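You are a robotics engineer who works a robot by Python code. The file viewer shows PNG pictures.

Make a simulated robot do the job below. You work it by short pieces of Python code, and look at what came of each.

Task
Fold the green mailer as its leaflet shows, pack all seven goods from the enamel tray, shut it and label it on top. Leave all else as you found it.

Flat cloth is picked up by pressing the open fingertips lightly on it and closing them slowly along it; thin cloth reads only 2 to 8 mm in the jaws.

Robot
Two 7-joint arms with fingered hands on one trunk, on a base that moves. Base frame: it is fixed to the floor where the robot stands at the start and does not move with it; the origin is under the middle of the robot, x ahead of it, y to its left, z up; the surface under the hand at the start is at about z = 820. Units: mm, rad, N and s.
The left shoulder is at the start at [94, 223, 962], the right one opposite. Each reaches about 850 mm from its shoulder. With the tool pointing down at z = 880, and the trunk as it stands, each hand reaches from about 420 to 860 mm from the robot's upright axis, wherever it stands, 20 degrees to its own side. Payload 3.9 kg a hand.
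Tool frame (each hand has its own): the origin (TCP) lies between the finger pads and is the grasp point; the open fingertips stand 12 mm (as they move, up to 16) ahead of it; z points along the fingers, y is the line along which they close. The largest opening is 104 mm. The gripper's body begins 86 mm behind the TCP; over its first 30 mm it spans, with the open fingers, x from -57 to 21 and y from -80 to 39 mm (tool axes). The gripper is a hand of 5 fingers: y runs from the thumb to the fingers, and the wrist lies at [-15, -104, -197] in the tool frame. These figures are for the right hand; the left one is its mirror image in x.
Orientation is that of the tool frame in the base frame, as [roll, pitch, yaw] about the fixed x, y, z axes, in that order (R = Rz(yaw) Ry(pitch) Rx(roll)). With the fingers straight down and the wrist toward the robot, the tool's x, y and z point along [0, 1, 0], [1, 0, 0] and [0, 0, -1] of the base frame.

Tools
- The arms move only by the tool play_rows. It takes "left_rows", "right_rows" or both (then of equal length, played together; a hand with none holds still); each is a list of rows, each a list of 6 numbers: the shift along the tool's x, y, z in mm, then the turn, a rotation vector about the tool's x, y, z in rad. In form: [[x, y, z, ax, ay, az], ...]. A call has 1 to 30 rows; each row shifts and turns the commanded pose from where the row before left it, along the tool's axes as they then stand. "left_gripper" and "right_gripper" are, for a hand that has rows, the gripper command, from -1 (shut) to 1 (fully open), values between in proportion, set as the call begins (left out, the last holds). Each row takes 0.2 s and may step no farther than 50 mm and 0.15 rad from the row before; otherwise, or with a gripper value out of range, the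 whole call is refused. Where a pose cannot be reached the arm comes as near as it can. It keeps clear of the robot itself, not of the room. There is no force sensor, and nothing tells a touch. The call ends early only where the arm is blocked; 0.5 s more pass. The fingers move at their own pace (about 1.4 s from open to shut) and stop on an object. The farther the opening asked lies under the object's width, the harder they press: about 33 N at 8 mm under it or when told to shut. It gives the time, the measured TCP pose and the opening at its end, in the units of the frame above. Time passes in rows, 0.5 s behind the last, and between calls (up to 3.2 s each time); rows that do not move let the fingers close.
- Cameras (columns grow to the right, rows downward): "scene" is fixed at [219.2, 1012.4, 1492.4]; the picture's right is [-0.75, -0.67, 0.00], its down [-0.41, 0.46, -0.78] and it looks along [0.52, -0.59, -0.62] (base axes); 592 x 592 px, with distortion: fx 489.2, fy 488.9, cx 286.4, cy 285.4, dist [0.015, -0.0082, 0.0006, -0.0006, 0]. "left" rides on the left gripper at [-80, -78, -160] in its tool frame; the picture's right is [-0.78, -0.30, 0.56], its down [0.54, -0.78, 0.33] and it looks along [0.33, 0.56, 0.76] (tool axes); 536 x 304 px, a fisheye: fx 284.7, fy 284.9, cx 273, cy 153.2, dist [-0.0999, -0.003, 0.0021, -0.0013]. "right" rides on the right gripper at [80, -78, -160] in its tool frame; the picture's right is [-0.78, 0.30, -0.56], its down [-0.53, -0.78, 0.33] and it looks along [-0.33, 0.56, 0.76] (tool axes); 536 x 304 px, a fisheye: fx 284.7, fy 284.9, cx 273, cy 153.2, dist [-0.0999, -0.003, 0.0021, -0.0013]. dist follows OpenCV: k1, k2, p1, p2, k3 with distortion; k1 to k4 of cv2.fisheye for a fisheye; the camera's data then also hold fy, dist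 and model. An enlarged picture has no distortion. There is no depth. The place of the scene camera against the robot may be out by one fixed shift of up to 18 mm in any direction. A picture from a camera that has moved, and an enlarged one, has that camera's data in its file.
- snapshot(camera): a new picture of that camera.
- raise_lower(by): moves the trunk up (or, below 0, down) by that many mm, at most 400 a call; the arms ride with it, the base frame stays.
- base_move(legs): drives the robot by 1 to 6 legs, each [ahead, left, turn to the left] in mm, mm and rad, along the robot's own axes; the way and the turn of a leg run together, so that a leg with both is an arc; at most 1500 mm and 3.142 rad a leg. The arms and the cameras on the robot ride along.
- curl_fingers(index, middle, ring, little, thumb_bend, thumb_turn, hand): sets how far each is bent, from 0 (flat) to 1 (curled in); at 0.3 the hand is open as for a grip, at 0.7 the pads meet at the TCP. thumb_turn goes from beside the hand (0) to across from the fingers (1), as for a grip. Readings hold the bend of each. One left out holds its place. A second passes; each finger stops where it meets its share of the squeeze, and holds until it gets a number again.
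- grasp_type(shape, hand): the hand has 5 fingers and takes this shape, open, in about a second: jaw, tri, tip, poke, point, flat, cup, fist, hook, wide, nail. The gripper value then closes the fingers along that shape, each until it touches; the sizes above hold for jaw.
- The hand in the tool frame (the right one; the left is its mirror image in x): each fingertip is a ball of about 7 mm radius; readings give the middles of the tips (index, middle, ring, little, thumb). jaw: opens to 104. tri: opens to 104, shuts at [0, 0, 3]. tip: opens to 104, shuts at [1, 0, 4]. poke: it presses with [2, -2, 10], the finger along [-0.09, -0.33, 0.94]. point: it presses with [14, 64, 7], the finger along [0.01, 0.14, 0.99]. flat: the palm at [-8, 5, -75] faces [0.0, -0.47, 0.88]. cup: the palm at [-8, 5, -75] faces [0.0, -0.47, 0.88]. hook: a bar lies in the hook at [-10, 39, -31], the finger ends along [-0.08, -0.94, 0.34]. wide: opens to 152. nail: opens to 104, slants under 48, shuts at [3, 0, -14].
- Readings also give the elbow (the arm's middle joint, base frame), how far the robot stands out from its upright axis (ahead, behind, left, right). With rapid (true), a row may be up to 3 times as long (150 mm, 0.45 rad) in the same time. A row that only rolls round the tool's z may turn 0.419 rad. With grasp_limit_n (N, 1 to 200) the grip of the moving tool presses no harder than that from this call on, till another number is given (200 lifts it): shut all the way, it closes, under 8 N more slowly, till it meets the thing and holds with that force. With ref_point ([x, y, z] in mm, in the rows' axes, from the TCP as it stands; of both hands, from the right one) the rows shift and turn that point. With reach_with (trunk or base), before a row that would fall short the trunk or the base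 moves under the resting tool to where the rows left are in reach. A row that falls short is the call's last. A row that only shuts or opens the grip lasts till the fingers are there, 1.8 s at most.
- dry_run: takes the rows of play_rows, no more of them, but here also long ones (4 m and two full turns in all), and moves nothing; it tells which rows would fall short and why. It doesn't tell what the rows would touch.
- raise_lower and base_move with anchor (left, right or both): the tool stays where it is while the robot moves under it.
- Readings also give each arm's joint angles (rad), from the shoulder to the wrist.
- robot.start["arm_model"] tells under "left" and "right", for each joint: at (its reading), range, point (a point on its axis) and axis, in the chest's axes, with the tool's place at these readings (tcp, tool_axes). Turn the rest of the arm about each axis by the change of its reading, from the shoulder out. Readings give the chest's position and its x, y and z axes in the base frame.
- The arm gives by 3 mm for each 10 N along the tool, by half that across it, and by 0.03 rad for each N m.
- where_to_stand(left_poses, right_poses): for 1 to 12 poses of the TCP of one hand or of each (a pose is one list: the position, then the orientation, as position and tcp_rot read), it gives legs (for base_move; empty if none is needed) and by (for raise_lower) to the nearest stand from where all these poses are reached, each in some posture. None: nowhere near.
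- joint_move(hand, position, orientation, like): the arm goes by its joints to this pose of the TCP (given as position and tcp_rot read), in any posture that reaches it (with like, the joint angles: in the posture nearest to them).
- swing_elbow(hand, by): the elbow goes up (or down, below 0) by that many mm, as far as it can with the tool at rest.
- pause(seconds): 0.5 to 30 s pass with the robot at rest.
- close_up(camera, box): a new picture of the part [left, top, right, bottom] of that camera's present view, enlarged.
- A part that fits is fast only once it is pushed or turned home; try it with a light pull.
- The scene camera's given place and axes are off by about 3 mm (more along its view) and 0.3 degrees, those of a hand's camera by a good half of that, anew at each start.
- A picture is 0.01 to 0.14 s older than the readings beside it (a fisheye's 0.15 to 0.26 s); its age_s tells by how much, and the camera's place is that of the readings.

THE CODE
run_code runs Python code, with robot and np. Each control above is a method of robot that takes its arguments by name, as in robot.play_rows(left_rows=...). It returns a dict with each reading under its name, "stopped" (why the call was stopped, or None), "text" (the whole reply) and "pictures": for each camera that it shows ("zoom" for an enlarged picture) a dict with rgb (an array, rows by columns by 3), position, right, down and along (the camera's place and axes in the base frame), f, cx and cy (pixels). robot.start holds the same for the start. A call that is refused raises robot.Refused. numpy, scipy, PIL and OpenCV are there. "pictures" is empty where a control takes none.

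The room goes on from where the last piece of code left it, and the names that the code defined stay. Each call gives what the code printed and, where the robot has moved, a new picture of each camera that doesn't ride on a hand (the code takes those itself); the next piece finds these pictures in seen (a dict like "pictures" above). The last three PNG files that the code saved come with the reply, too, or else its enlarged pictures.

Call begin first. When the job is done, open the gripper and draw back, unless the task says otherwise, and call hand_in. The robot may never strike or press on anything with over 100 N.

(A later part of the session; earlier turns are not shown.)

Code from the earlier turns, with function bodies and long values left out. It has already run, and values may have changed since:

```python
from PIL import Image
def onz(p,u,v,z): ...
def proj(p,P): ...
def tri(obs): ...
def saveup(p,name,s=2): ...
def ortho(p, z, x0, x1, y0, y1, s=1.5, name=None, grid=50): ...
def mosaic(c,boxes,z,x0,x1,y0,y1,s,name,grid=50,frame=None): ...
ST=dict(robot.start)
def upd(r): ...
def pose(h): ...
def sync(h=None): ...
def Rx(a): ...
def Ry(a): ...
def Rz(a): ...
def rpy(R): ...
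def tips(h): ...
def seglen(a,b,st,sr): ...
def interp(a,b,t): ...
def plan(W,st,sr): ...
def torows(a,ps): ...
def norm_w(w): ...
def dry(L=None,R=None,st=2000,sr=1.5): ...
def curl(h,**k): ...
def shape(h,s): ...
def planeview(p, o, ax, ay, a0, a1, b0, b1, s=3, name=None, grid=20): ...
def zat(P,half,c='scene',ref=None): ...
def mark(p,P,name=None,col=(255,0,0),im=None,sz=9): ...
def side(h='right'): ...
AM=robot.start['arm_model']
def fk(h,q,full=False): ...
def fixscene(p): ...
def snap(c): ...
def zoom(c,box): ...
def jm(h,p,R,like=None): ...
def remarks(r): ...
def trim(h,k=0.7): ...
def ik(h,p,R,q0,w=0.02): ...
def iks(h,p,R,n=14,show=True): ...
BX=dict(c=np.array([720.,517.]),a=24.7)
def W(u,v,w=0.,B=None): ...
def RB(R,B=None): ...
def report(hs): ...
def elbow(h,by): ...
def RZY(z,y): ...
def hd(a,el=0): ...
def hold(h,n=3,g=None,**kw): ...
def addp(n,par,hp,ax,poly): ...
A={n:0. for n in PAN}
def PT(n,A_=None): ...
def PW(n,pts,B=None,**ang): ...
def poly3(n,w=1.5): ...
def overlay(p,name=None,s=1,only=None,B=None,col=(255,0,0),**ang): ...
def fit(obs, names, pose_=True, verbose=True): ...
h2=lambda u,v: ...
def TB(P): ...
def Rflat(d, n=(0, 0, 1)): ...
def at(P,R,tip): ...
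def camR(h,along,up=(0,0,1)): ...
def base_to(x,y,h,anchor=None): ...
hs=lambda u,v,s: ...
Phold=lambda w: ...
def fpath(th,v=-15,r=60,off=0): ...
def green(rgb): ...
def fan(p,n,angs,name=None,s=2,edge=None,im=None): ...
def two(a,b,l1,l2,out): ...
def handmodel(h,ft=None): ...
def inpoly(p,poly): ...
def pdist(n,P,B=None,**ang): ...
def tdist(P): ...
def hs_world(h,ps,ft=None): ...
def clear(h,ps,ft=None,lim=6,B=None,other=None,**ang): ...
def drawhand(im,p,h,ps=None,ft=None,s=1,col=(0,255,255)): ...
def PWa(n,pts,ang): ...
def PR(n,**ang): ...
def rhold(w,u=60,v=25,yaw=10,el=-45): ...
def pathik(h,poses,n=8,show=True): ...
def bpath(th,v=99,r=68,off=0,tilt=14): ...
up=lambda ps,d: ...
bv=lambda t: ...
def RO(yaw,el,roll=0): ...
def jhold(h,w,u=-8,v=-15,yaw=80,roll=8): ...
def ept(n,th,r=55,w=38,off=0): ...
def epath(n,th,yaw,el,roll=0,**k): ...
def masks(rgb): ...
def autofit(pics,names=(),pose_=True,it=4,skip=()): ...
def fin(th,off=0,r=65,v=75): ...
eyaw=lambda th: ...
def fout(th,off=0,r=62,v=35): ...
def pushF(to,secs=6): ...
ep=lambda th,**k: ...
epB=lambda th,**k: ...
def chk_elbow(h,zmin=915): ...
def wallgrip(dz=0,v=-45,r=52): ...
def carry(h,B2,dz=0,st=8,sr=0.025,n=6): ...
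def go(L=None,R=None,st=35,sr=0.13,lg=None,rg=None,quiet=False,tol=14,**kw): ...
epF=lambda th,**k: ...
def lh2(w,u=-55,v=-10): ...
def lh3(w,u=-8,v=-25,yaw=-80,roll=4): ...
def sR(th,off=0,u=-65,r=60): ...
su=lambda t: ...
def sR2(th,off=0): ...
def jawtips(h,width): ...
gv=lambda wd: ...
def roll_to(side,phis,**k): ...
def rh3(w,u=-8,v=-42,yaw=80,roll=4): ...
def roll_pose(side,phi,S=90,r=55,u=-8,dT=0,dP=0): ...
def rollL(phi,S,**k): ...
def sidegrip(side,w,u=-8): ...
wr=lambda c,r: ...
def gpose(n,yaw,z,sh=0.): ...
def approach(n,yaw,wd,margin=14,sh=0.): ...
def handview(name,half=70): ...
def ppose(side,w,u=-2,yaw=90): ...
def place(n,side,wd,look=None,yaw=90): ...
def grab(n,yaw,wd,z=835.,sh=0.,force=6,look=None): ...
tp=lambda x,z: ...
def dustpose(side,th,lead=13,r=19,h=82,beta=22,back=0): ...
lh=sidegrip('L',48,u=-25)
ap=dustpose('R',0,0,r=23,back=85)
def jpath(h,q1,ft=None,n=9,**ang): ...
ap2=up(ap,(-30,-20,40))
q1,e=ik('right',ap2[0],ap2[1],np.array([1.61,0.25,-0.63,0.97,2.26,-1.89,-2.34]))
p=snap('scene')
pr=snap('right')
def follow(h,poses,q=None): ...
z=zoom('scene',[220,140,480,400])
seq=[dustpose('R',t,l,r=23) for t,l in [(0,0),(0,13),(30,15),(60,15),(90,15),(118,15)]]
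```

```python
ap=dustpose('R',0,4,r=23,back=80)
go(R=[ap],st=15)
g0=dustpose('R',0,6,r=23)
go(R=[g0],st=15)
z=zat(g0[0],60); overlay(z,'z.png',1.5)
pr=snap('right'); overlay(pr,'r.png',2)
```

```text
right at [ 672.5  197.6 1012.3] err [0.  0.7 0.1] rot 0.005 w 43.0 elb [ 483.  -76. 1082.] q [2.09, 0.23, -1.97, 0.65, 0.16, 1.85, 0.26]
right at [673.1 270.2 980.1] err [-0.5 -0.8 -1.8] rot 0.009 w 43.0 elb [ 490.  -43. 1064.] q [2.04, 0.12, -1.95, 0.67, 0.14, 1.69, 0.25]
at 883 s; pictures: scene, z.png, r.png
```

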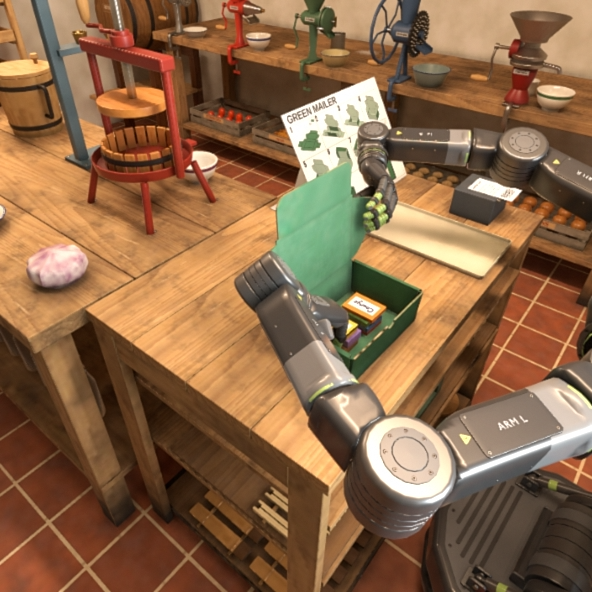

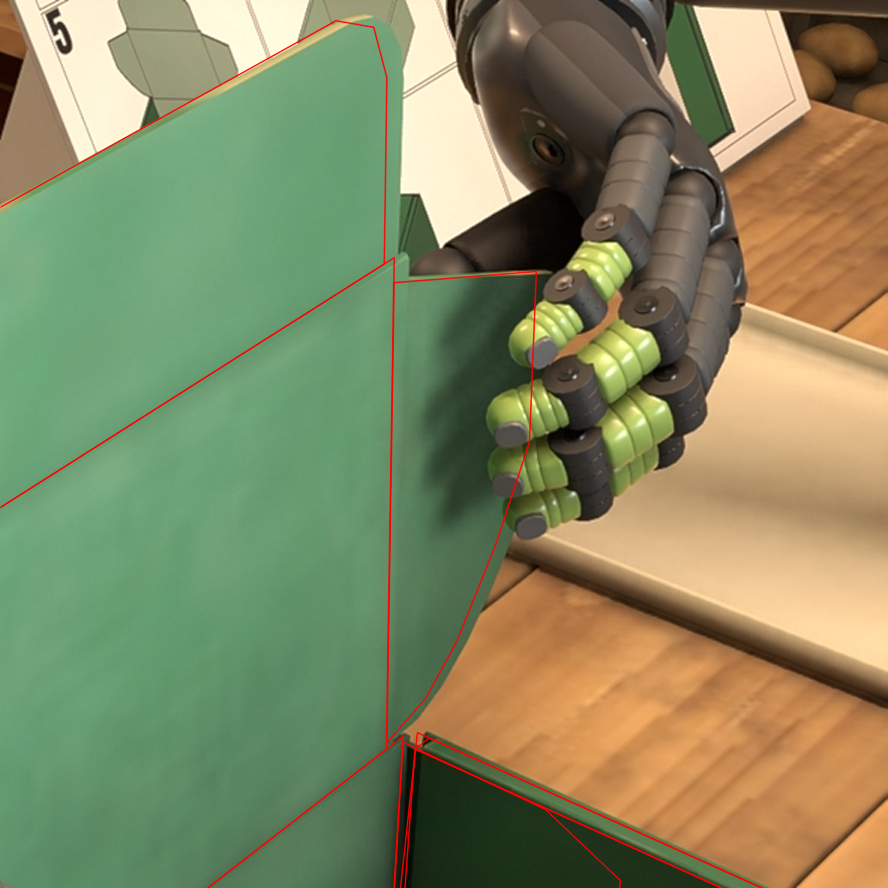

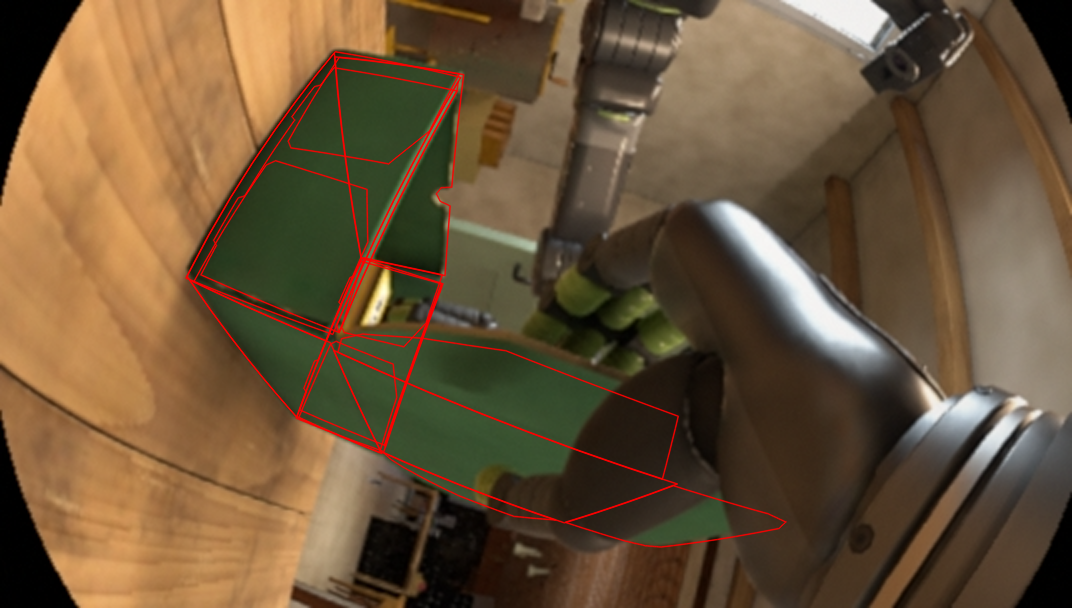

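```python
z2=zoom('scene',[220,140,480,400]); autofit([z2,pr],['K','Lid'])
g0=dustpose('R',0,6,r=23); print(g0[0])
go(R=[g0],st=15)
hold('right',6,-1,grasp_limit_n=200); report(['right']); print(ST['right_fingertips'])
go(R=[dustpose('R',t,l,r=23) for t,l in [(0,13),(10,15),(20,15),(30,15),(40,15)]],sr=0.08)
z=zoom('scene',[220,140,480,400]); overlay(z,'z.png',2,DR=40)
pr=snap('right'); overlay(pr,'r.png',2,DR=40); print(ST['right_fingertips'])
```

```text
fit c [582.6 402.4] a 1.2 {'K': 86.9, 'Lid': -1.4} med res 1.3 510
[672.2 271.7 981.9]
right at [671.1 272.7 981.9] err [-1.1  1.   0. ] rot 0.005 w 43.0 elb [ 491.  -42. 1066.] q [2.04, 0.12, -1.94, 0.68, 0.14, 1.68, 0.25]
right at [671.2 272.7 981.7] err [-1.   1.  -0.2] rot 0.010 w 0.0 elb [ 491.  -42. 1066.] q [2.05, 0.12, -1.95, 0.68, 0.14, 1.68, 0.25]
[[5.8, 4.0, 3.9], [-13.1, 3.3, 1.5], [-27.5, 2.6, -0.8], [-42.5, 0.7, -11.0], [0.2, -7.4, 3.0]]
right at [653.3 278.2 984. ] err [-1.8  0.2  0.8] rot 0.012 w 0.0 elb [ 425. -162. 1154.] q [2.41, 0.49, -2.09, 1.78, 0.24, 0.26, 0.48]
[[6.9, 2.9, 4.2], [-10.0, 4.2, 2.9], [-25.8, 4.1, -0.4], [-42.5, 0.7, -11.0], [0.2, -7.4, 3.0]]
at 890 s; pictures: scene, z.png, r.png
```

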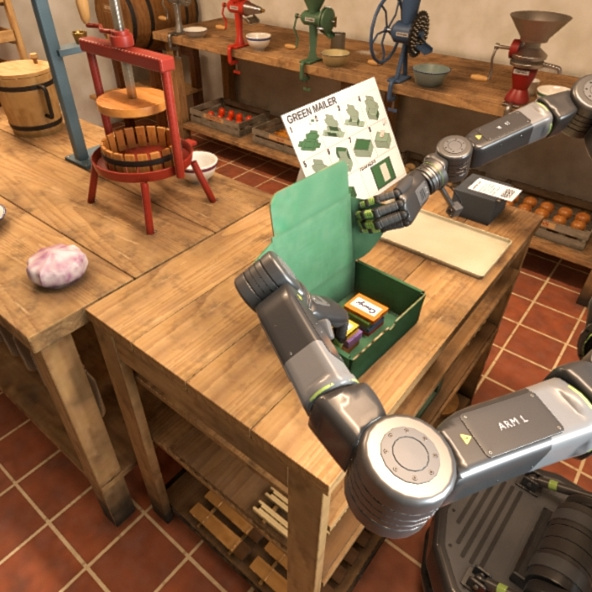

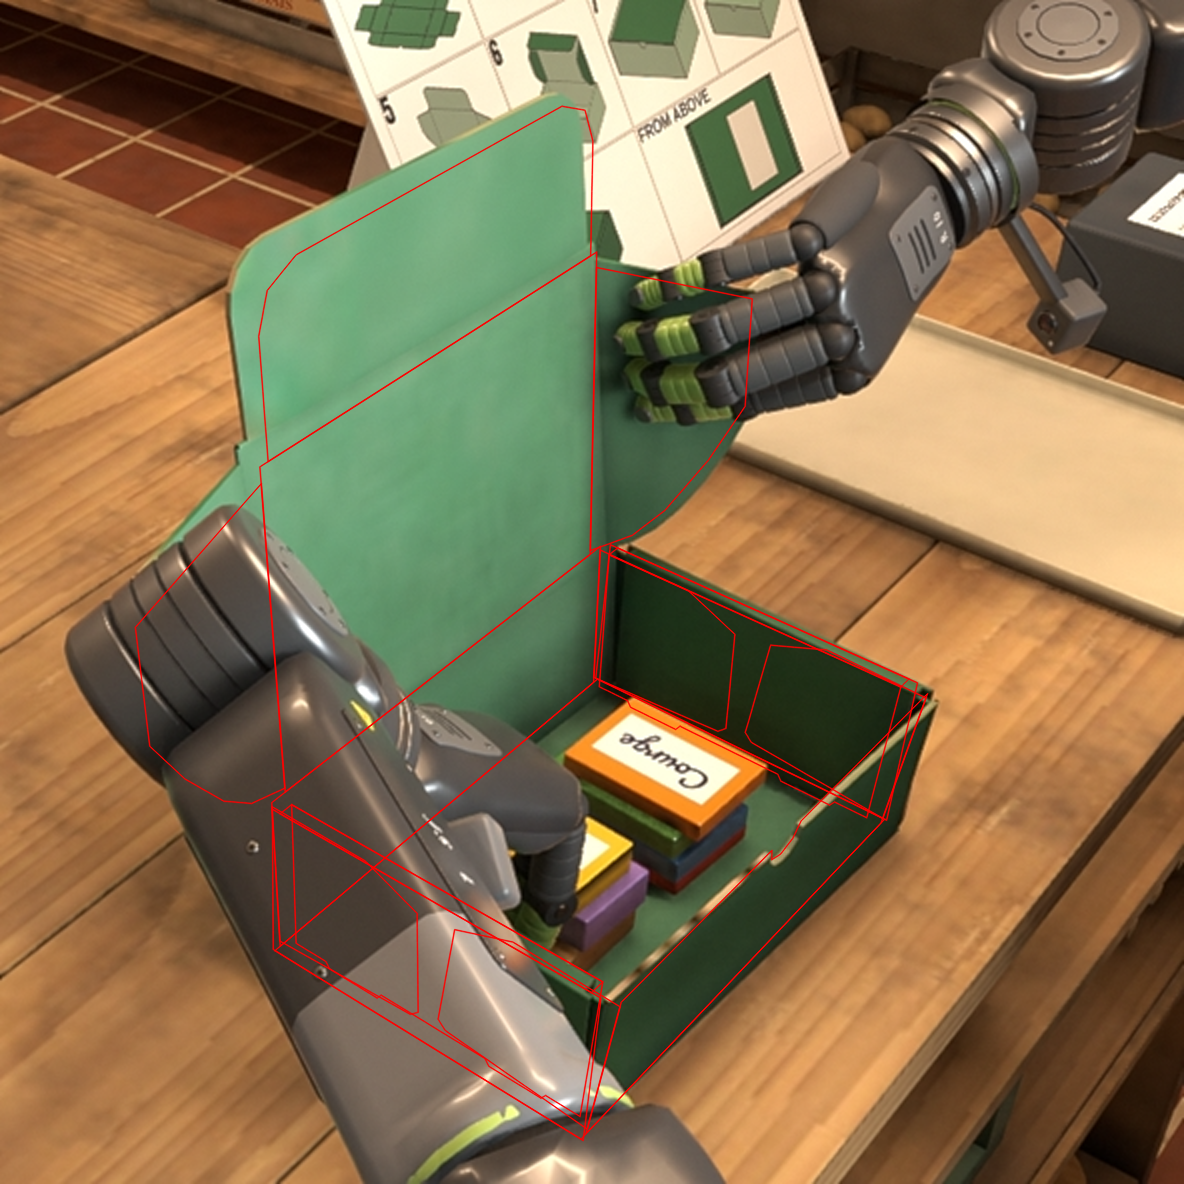

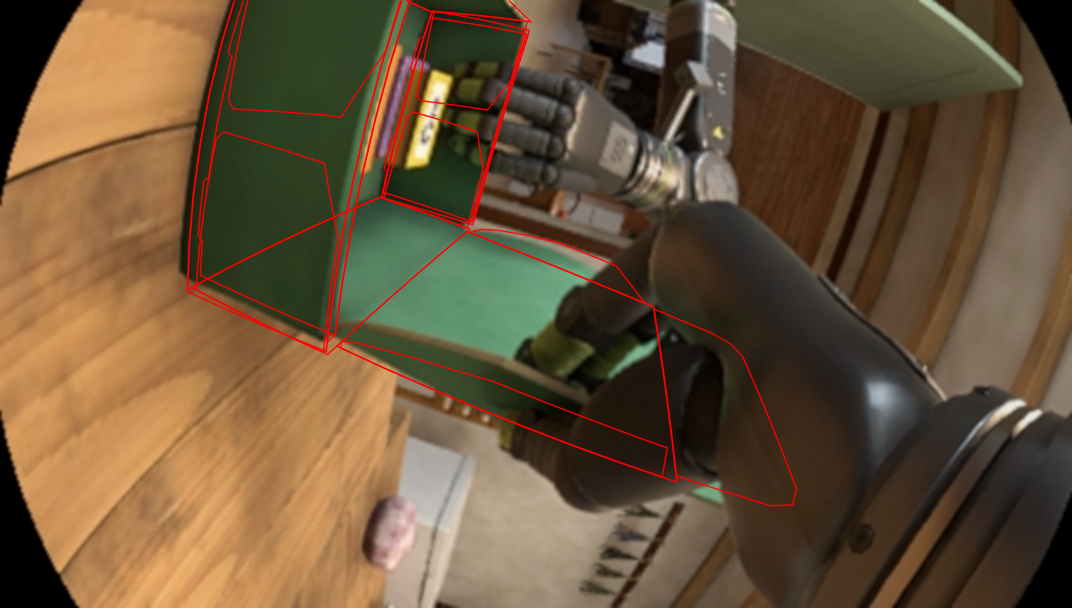

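```python
A['DR']=42; autofit([z,pr],['K','Lid','DR'])
def inflap(side,h='right'):
    n='D'+side; Rr,t=PT(n,A); P=tips(h); Q=((P-np.r_[BX['c'],820.])@Rz(BX['a'])-t)@Rr
    print(np.round(Q,1)); Rl=PR(n).T@pose(h)[1]; print('y axis in flap',np.round(Rl[:,1],2))
inflap('R')
overlay(z,'z.png',2); overlay(pr,'r.png',2)
```

```text
fit c [580.1 401.6] a -0.9 {'K': 88.7, 'Lid': -9.0, 'DR': 36.6} med res 1.1 371
[[ 229.  -127.6    8.6]
 [ 245.4 -123.2    9.8]
 [ 261.4 -121.2   10.4]
 [ 280.7 -126.6    9.9]
 [ 236.5 -129.5   -1.1]]
y axis in flap [-0.1  0.3  1. ]
at 890 s; pictures: z.png, r.png
```

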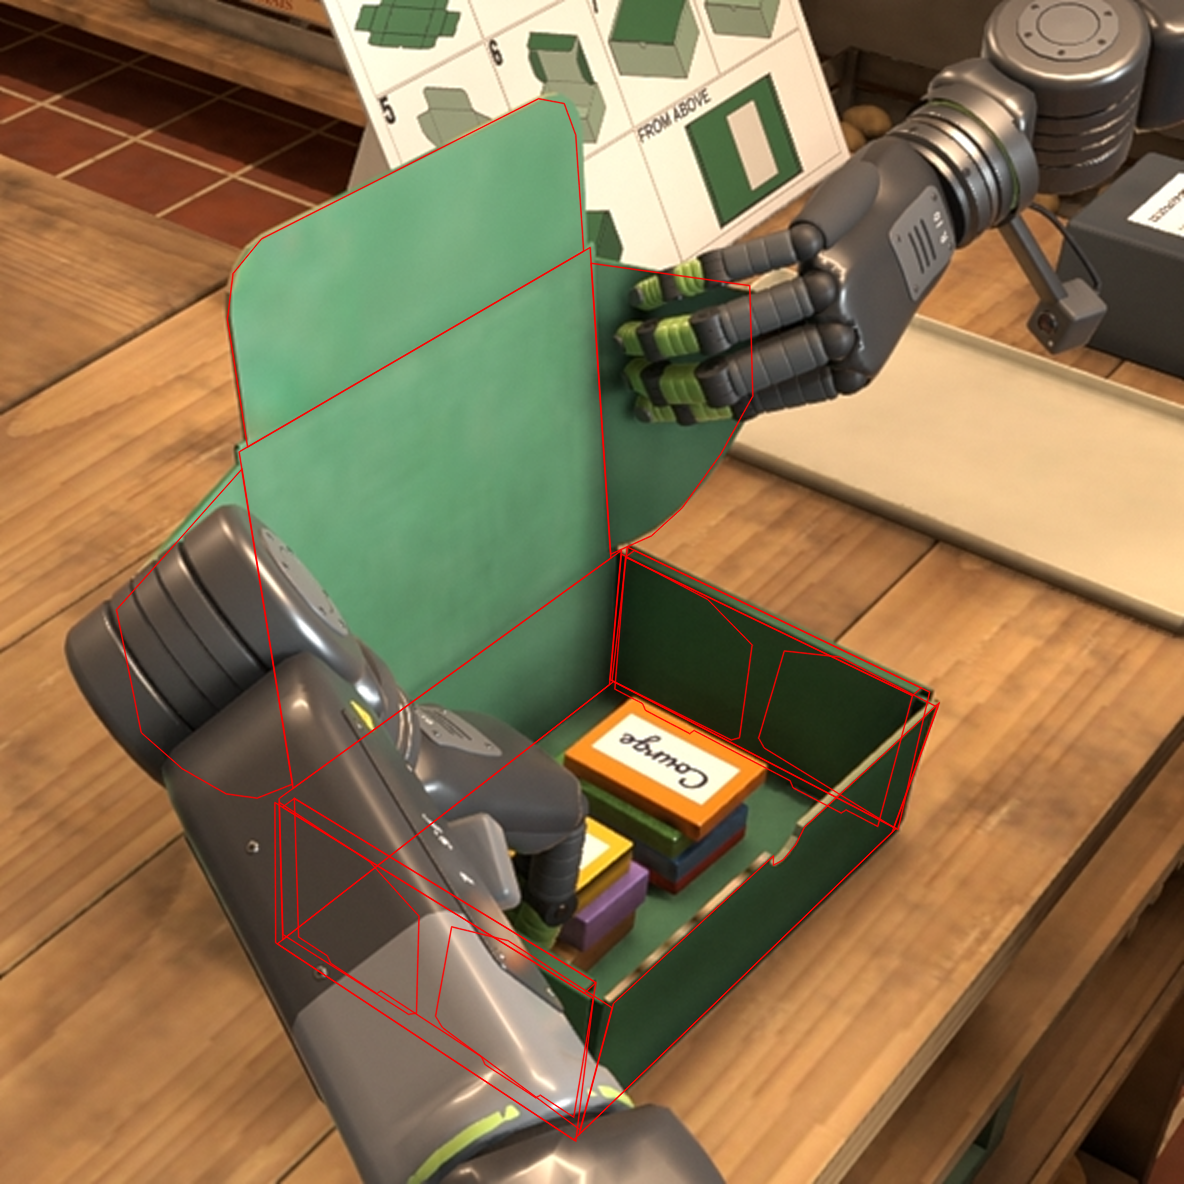

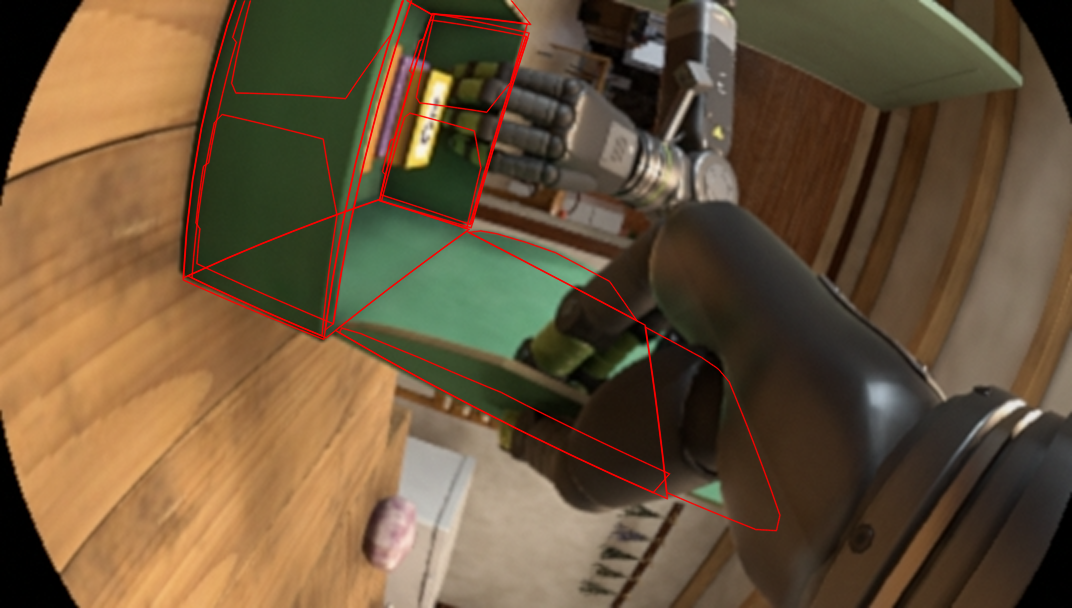

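```python
im=[overlay(pr,None,2,only=['DR'],DR=d)[250:550,280:760] for d in (40,46,52)]
Image.fromarray(np.hstack(im)).save('c.png')
Asave=dict(A)
A.update(K=88,Lid=-2); 
go(R=[dustpose('R',t,l,r=23) for t,l in [(45,13),(55,13),(65,13),(75,13),(82,13)]],sr=0.08)
A['DR']=82
z=zoom('scene',[220,140,480,400]); pr=snap('right'); autofit([z,pr],['K','Lid','DR'])
overlay(z,'z.png',2); overlay(pr,'r.png',2); inflap('R')
```

```text
right at [635.9 290.2 983.8] err [-1.7 -1.1  0. ] rot 0.014 w 0.0 elb [ 407.  -58. 1230.] q [2.59, 0.17, -2.07, 2.01, 0.67, -0.77, 0.66]
fit c [575.  403.2] a -3.3 {'K': 86.5, 'Lid': -4.5, 'DR': 61.0} med res 0.9 320
[[ 229.5 -127.1   13.4]
 [ 244.7 -123.    12. ]
 [ 262.4 -120.1   10.7]
 [ 280.4 -127.2   12.6]
 [ 236.6 -132.9    3.2]]
y axis in flap [-0.   0.5  0.8]
at 893 s; pictures: scene, c.png, z.png, r.png
```

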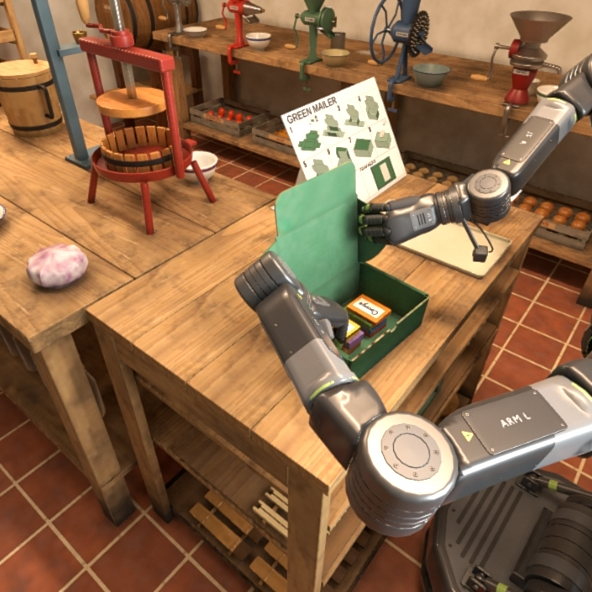

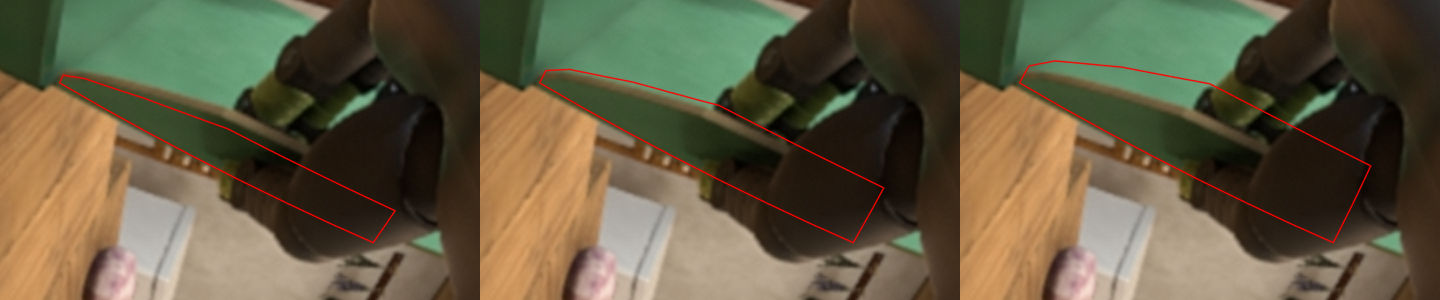

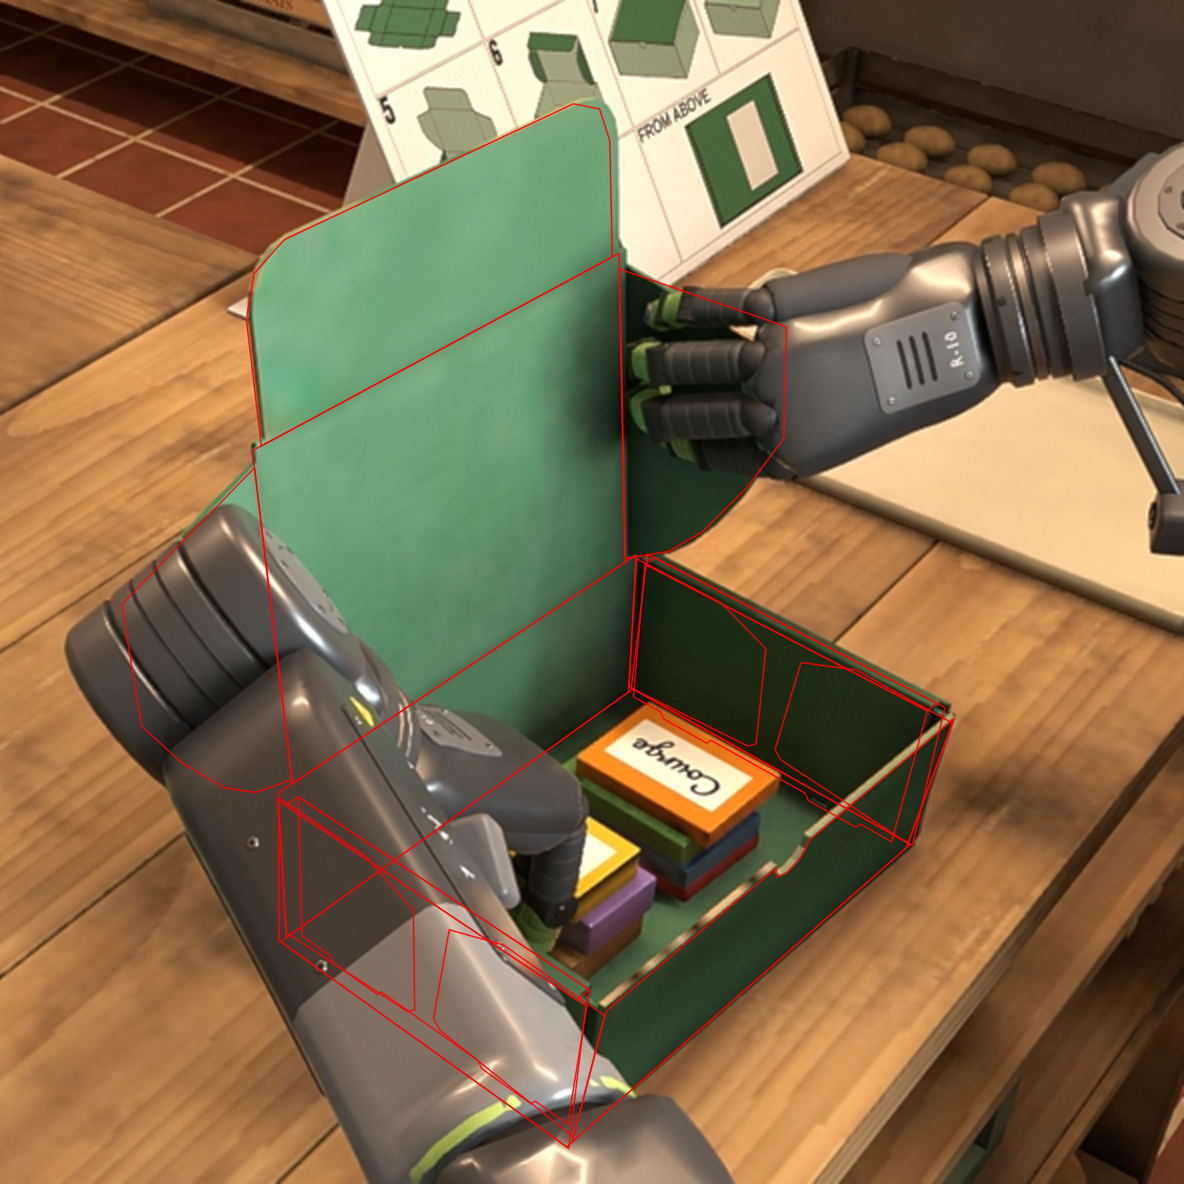

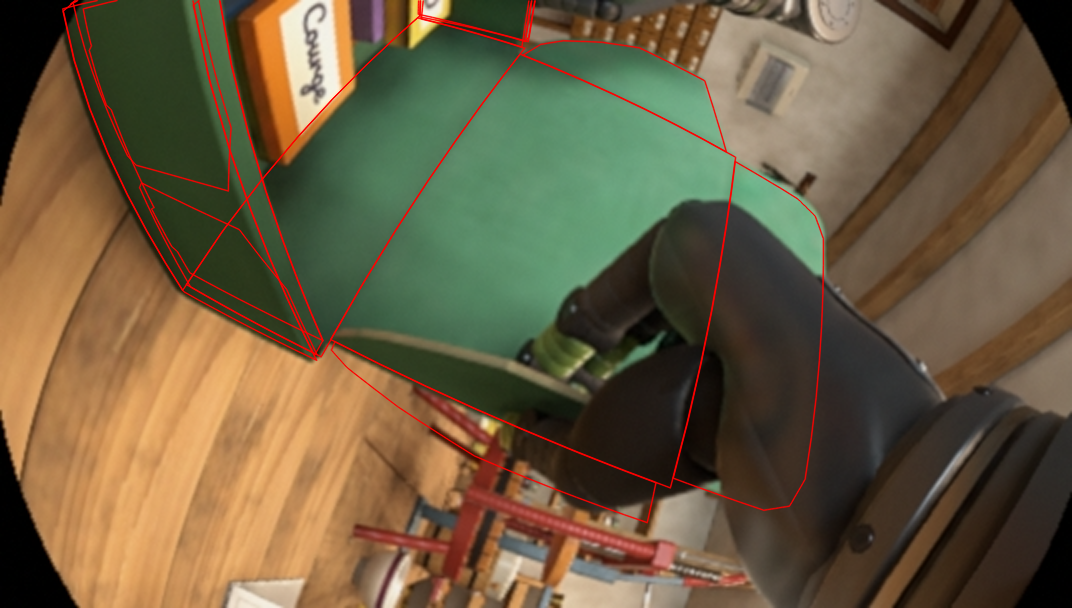

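```python
A.update(K=87,Lid=-3,DR=82)
inflap('R')
go(R=[dustpose('R',t,l,r=23) for t,l in [(88,13),(98,13),(108,13),(117,13)]],sr=0.08)
A['DR']=117
z=zoom('scene',[220,140,480,400]); pr=snap('right'); autofit([z,pr],['K','Lid'],skip=('DR',))
overlay(z,'z.png',2); overlay(pr,'r.png',2); inflap('R')
im=[overlay(pr,None,2,only=['DR'],DR=d)[250:550,280:760] for d in (108,114,120)]
Image.fromarray(np.hstack(im)).save('c.png')
```

```text
[[ 230.3 -126.7    4.8]
 [ 245.4 -121.9    4.9]
 [ 263.  -118.2    4.6]
 [ 281.1 -124.9    3.7]
 [ 237.4 -128.3   -6.8]]
y axis in flap [-0.   0.2  1. ]
right at [633.7 302.6 983.9] err [-2.4 -2.8 -0.2] rot 0.016 w 0.0 elb [ 442.   54. 1172.] q [2.36, -0.17, -1.8, 1.61, 0.99, -1.56, 0.55]
fit c [571.5 402.4] a -5.3 {'K': 86.1, 'Lid': -3.3} med res 0.8 270
[[ 230.6 -129.9    4.6]
 [ 246.1 -125.     6. ]
 [ 263.7 -122.     5.2]
 [ 281.2 -127.4    4.7]
 [ 236.6 -128.9   -6.8]]
y axis in flap [-0.   0.2  1. ]
at 895 s; pictures: scene, z.png, r.png, c.png
```

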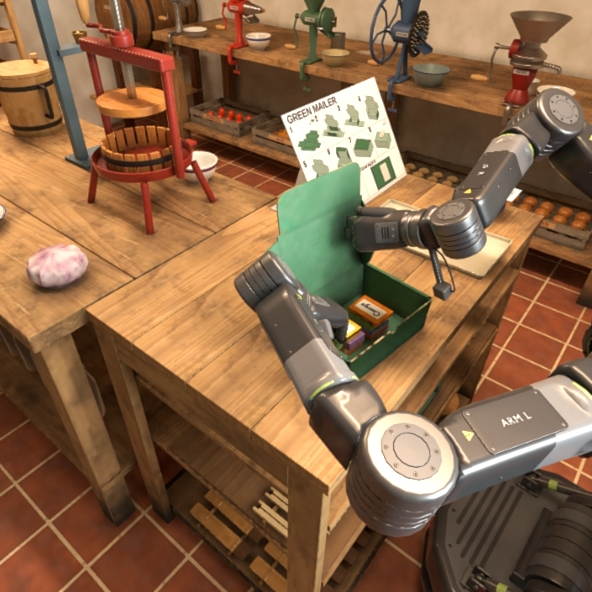

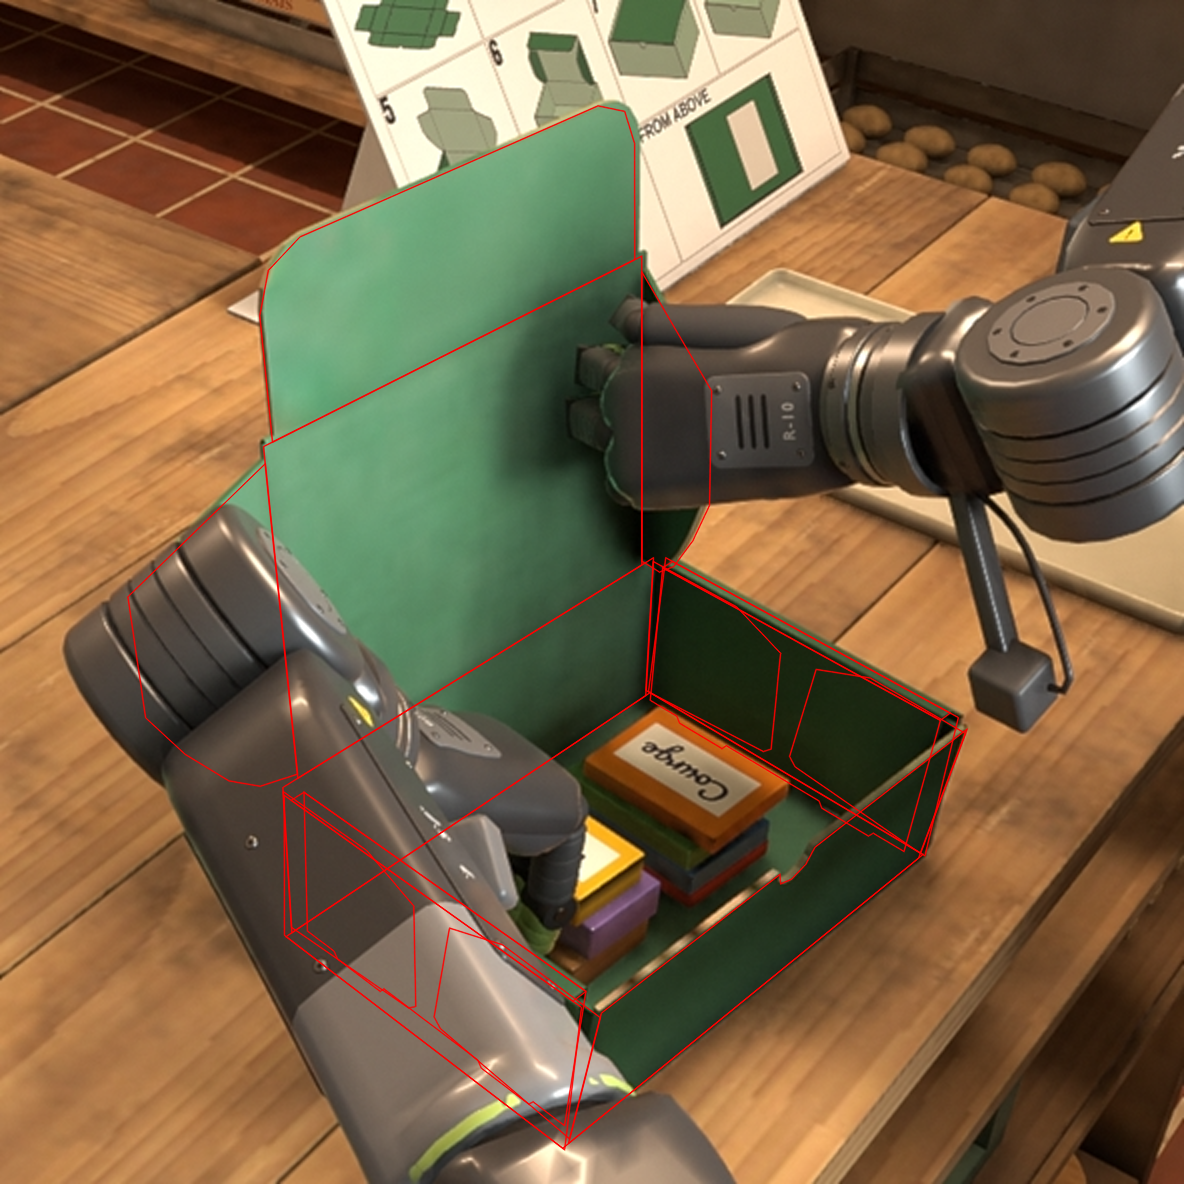

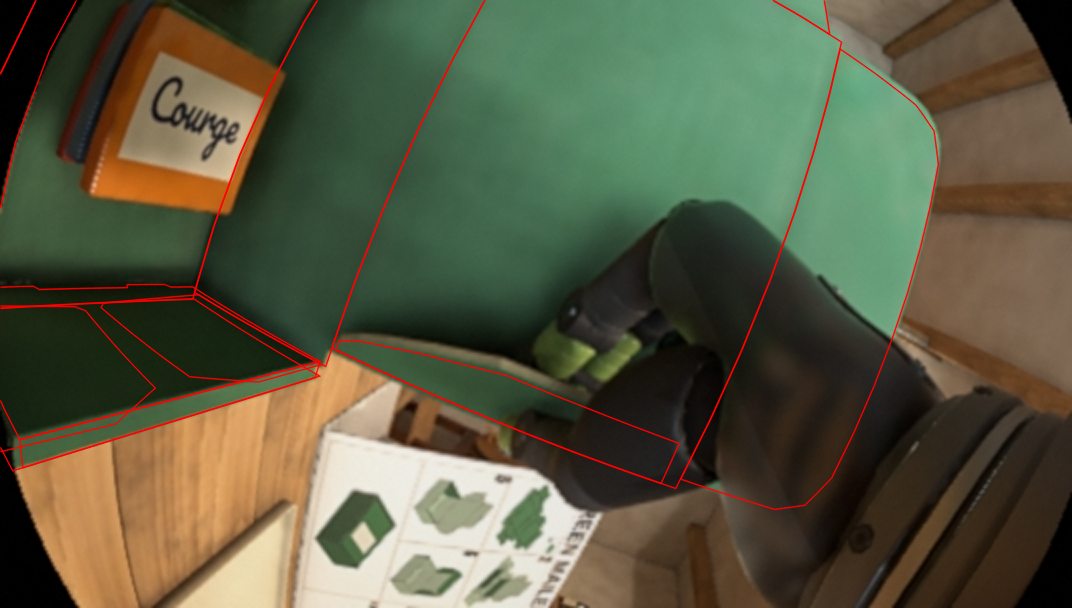

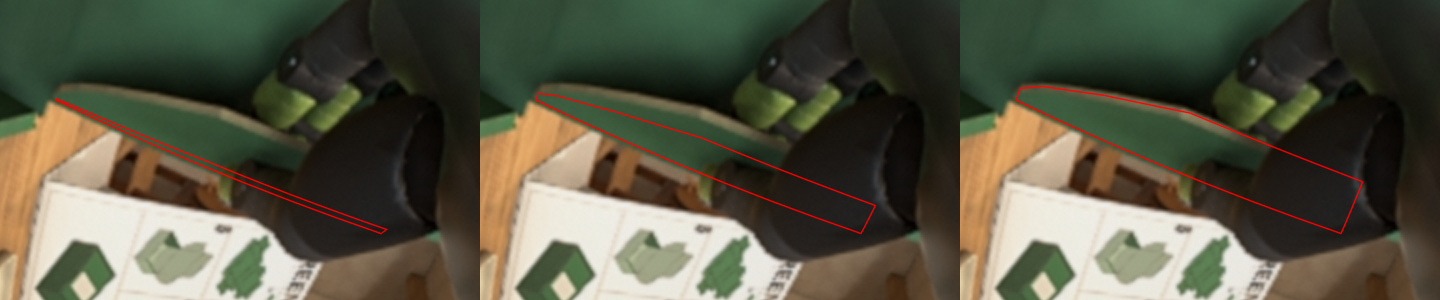

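```python
upd(robot.pause(seconds=6))
go(R=[dustpose('R',t,l,r=24) for t,l in [(112,10),(104,7),(96,4)]],sr=0.08)
hold('right',5,gv(40))
go(R=[dustpose('R',92,0,r=24,back=30)],st=15)
pr=snap('right'); z=zoom('scene',[220,140,480,400]); A['DR']=92
autofit([z,pr],['K','Lid'],skip=('DR',))
overlay(pr,'r.png',2)
im=[overlay(pr,None,2,only=['DR'],DR=d)[200:550,280:760] for d in (86,92,98)]
Image.fromarray(np.hstack(im)).save('c.png')
```

```text
right at [624.6 292.8 984.6] err [-2.8 -0.5 -0.2] rot 0.013 w 0.0 elb [ 468.  -64. 1138.] q [2.24, 0.18, -1.66, 1.96, 0.78, -1.25, 0.33]
right at [600.1 294.4 998.5] err [-1.  -0.3 -0.9] rot 0.004 w 38.5 elb [ 460.  -90. 1138.] q [2.24, 0.27, -1.6, 2.06, 0.8, -1.16, 0.28]
fit c [570.4 403.4] a -5.7 {'K': 86.6, 'Lid': -3.6} med res 0.8 288
at 908 s; pictures: scene, r.png, c.png
```

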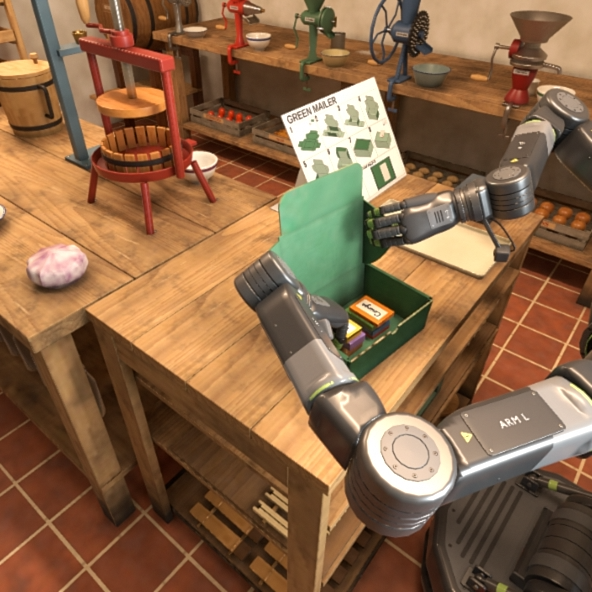

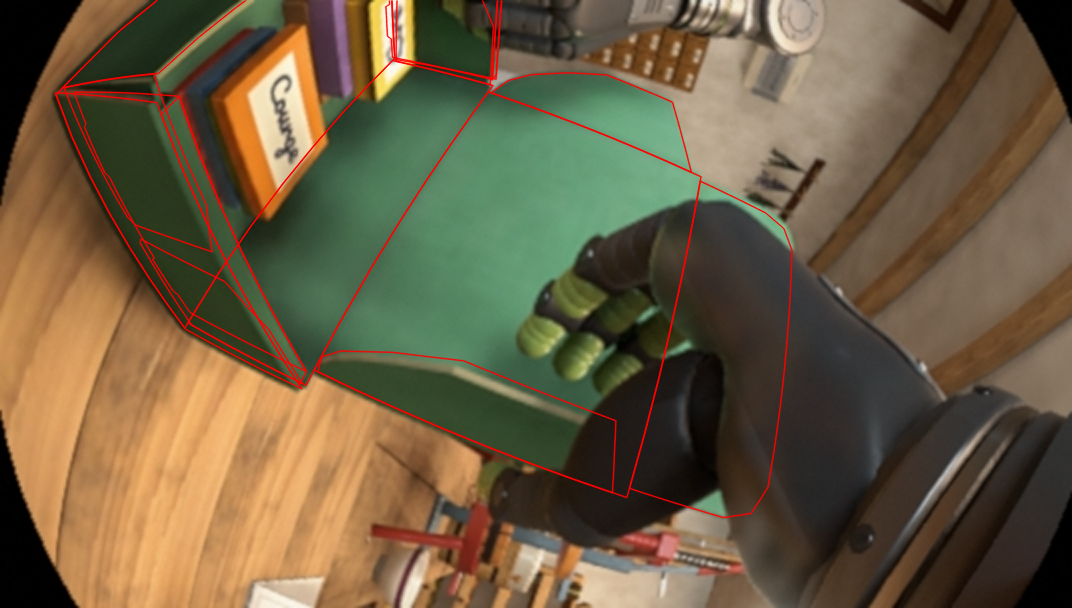

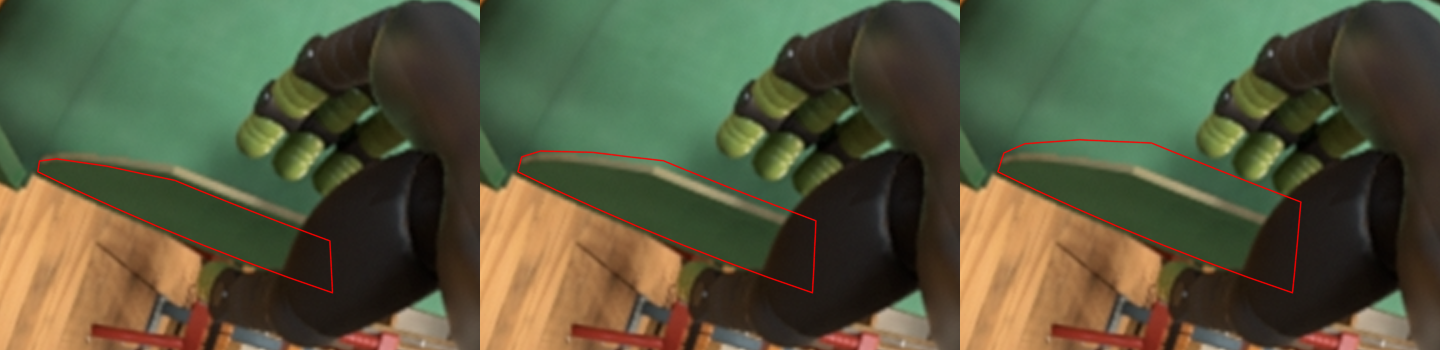

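```python
A['DR']=88
go(R=[dustpose('R',88,6,r=28)],st=15)
hold('right',6,-1)
go(R=[dustpose('R',t,l,r=28) for t,l in [(92,12),(100,12),(110,12),(118,12),(123,12)]],sr=0.08)
A['DR']=123
z=zoom('scene',[220,140,480,400]); pr=snap('right'); autofit([z,pr],['K','Lid'],skip=('DR',))
overlay(pr,'r.png',2); inflap('R')
im=[overlay(pr,None,2,only=['DR'],DR=d)[250:550,280:760] for d in (119,123,127)]
Image.fromarray(np.hstack(im)).save('c.png')
```

```text
right at [620.5 289.3 983.2] err [ 0.8 -1.4 -2. ] rot 0.008 w 38.5 elb [ 465.  -87. 1131.] q [2.21, 0.26, -1.64, 2.03, 0.75, -1.17, 0.28]
right at [626.4 308.3 983.7] err [-0.5  0.  -0.9] rot 0.015 w 0.3 elb [ 460.   75. 1132.] q [2.21, -0.23, -1.66, 1.49, 0.89, -1.79, 0.48]
fit c [569. 402.] a -6.6 {'K': 85.3, 'Lid': -0.9} med res 0.8 243
[[ 229.3 -134.8    8.7]
 [ 243.8 -129.9   10. ]
 [ 261.8 -126.7    8.1]
 [ 280.5 -130.9    9. ]
 [ 235.2 -137.    -2.7]]
y axis in flap [-0.   0.2  1. ]
at 914 s; pictures: scene, r.png, c.png
```

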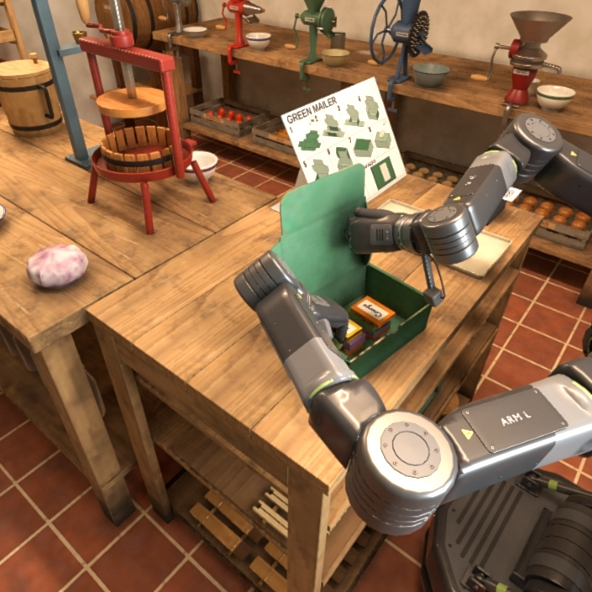

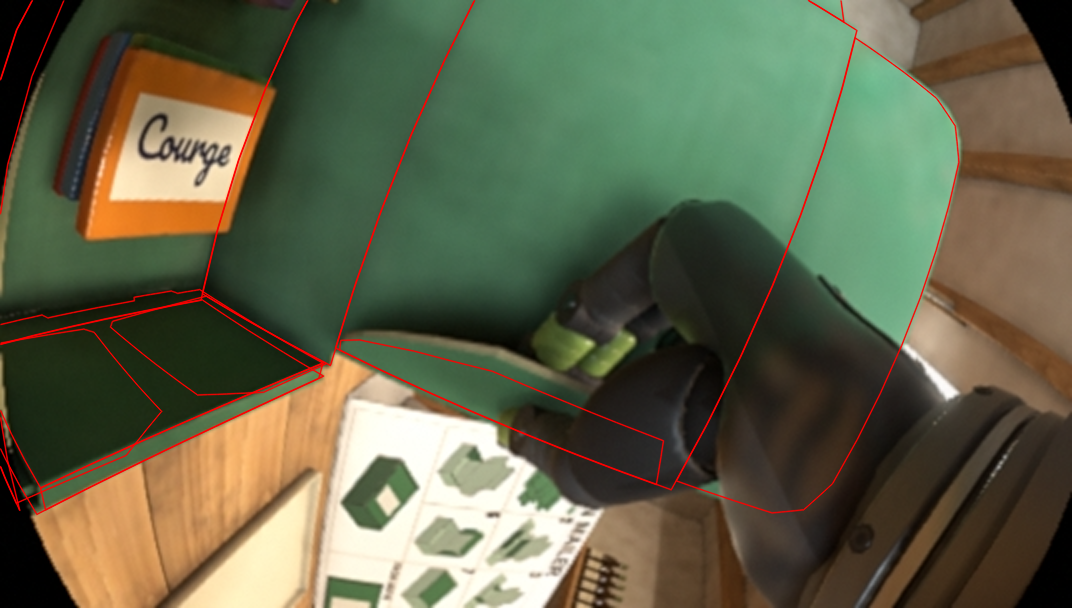

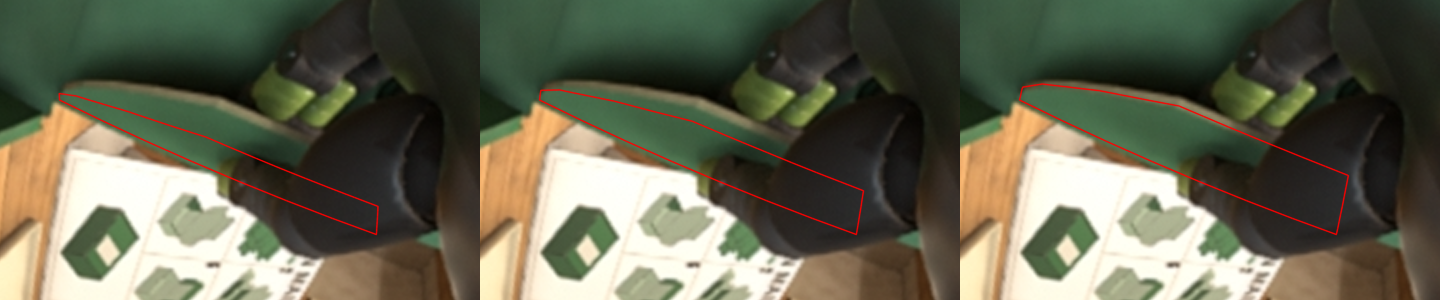

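```python
upd(robot.pause(seconds=3))
go(R=[dustpose('R',t,l,r=29) for t,l in [(118,10),(108,7),(100,4)]],sr=0.08)
hold('right',5,gv(40))
go(R=[dustpose('R',95,0,r=24,back=35)],st=15)
pr=snap('right'); z=zoom('scene',[220,140,480,400]); A['DR']=96
autofit([z,pr],['K','Lid'],skip=('DR',))
im=[overlay(pr,None,2,only=['DR'],DR=d)[200:550,280:760] for d in (92,96,100)]
Image.fromarray(np.hstack(im)).save('c.png')
```

```text
right at [615.5 295.  983.4] err [-1.2 -0.1 -1.2] rot 0.019 w 0.3 elb [ 472.  -39. 1128.] q [2.17, 0.11, -1.62, 1.96, 0.73, -1.43, 0.36]
right at [589.8 295.8 999.7] err [-0.6 -1.7 -0.7] rot 0.009 w 41.1 elb [ 469.  -67. 1128.] q [2.18, 0.2, -1.56, 2.08, 0.74, -1.33, 0.3]
fit c [570.3 404.5] a -5.9 {'K': 85.8, 'Lid': 0.4} med res 1.2 286
at 922 s; pictures: scene, c.png
```

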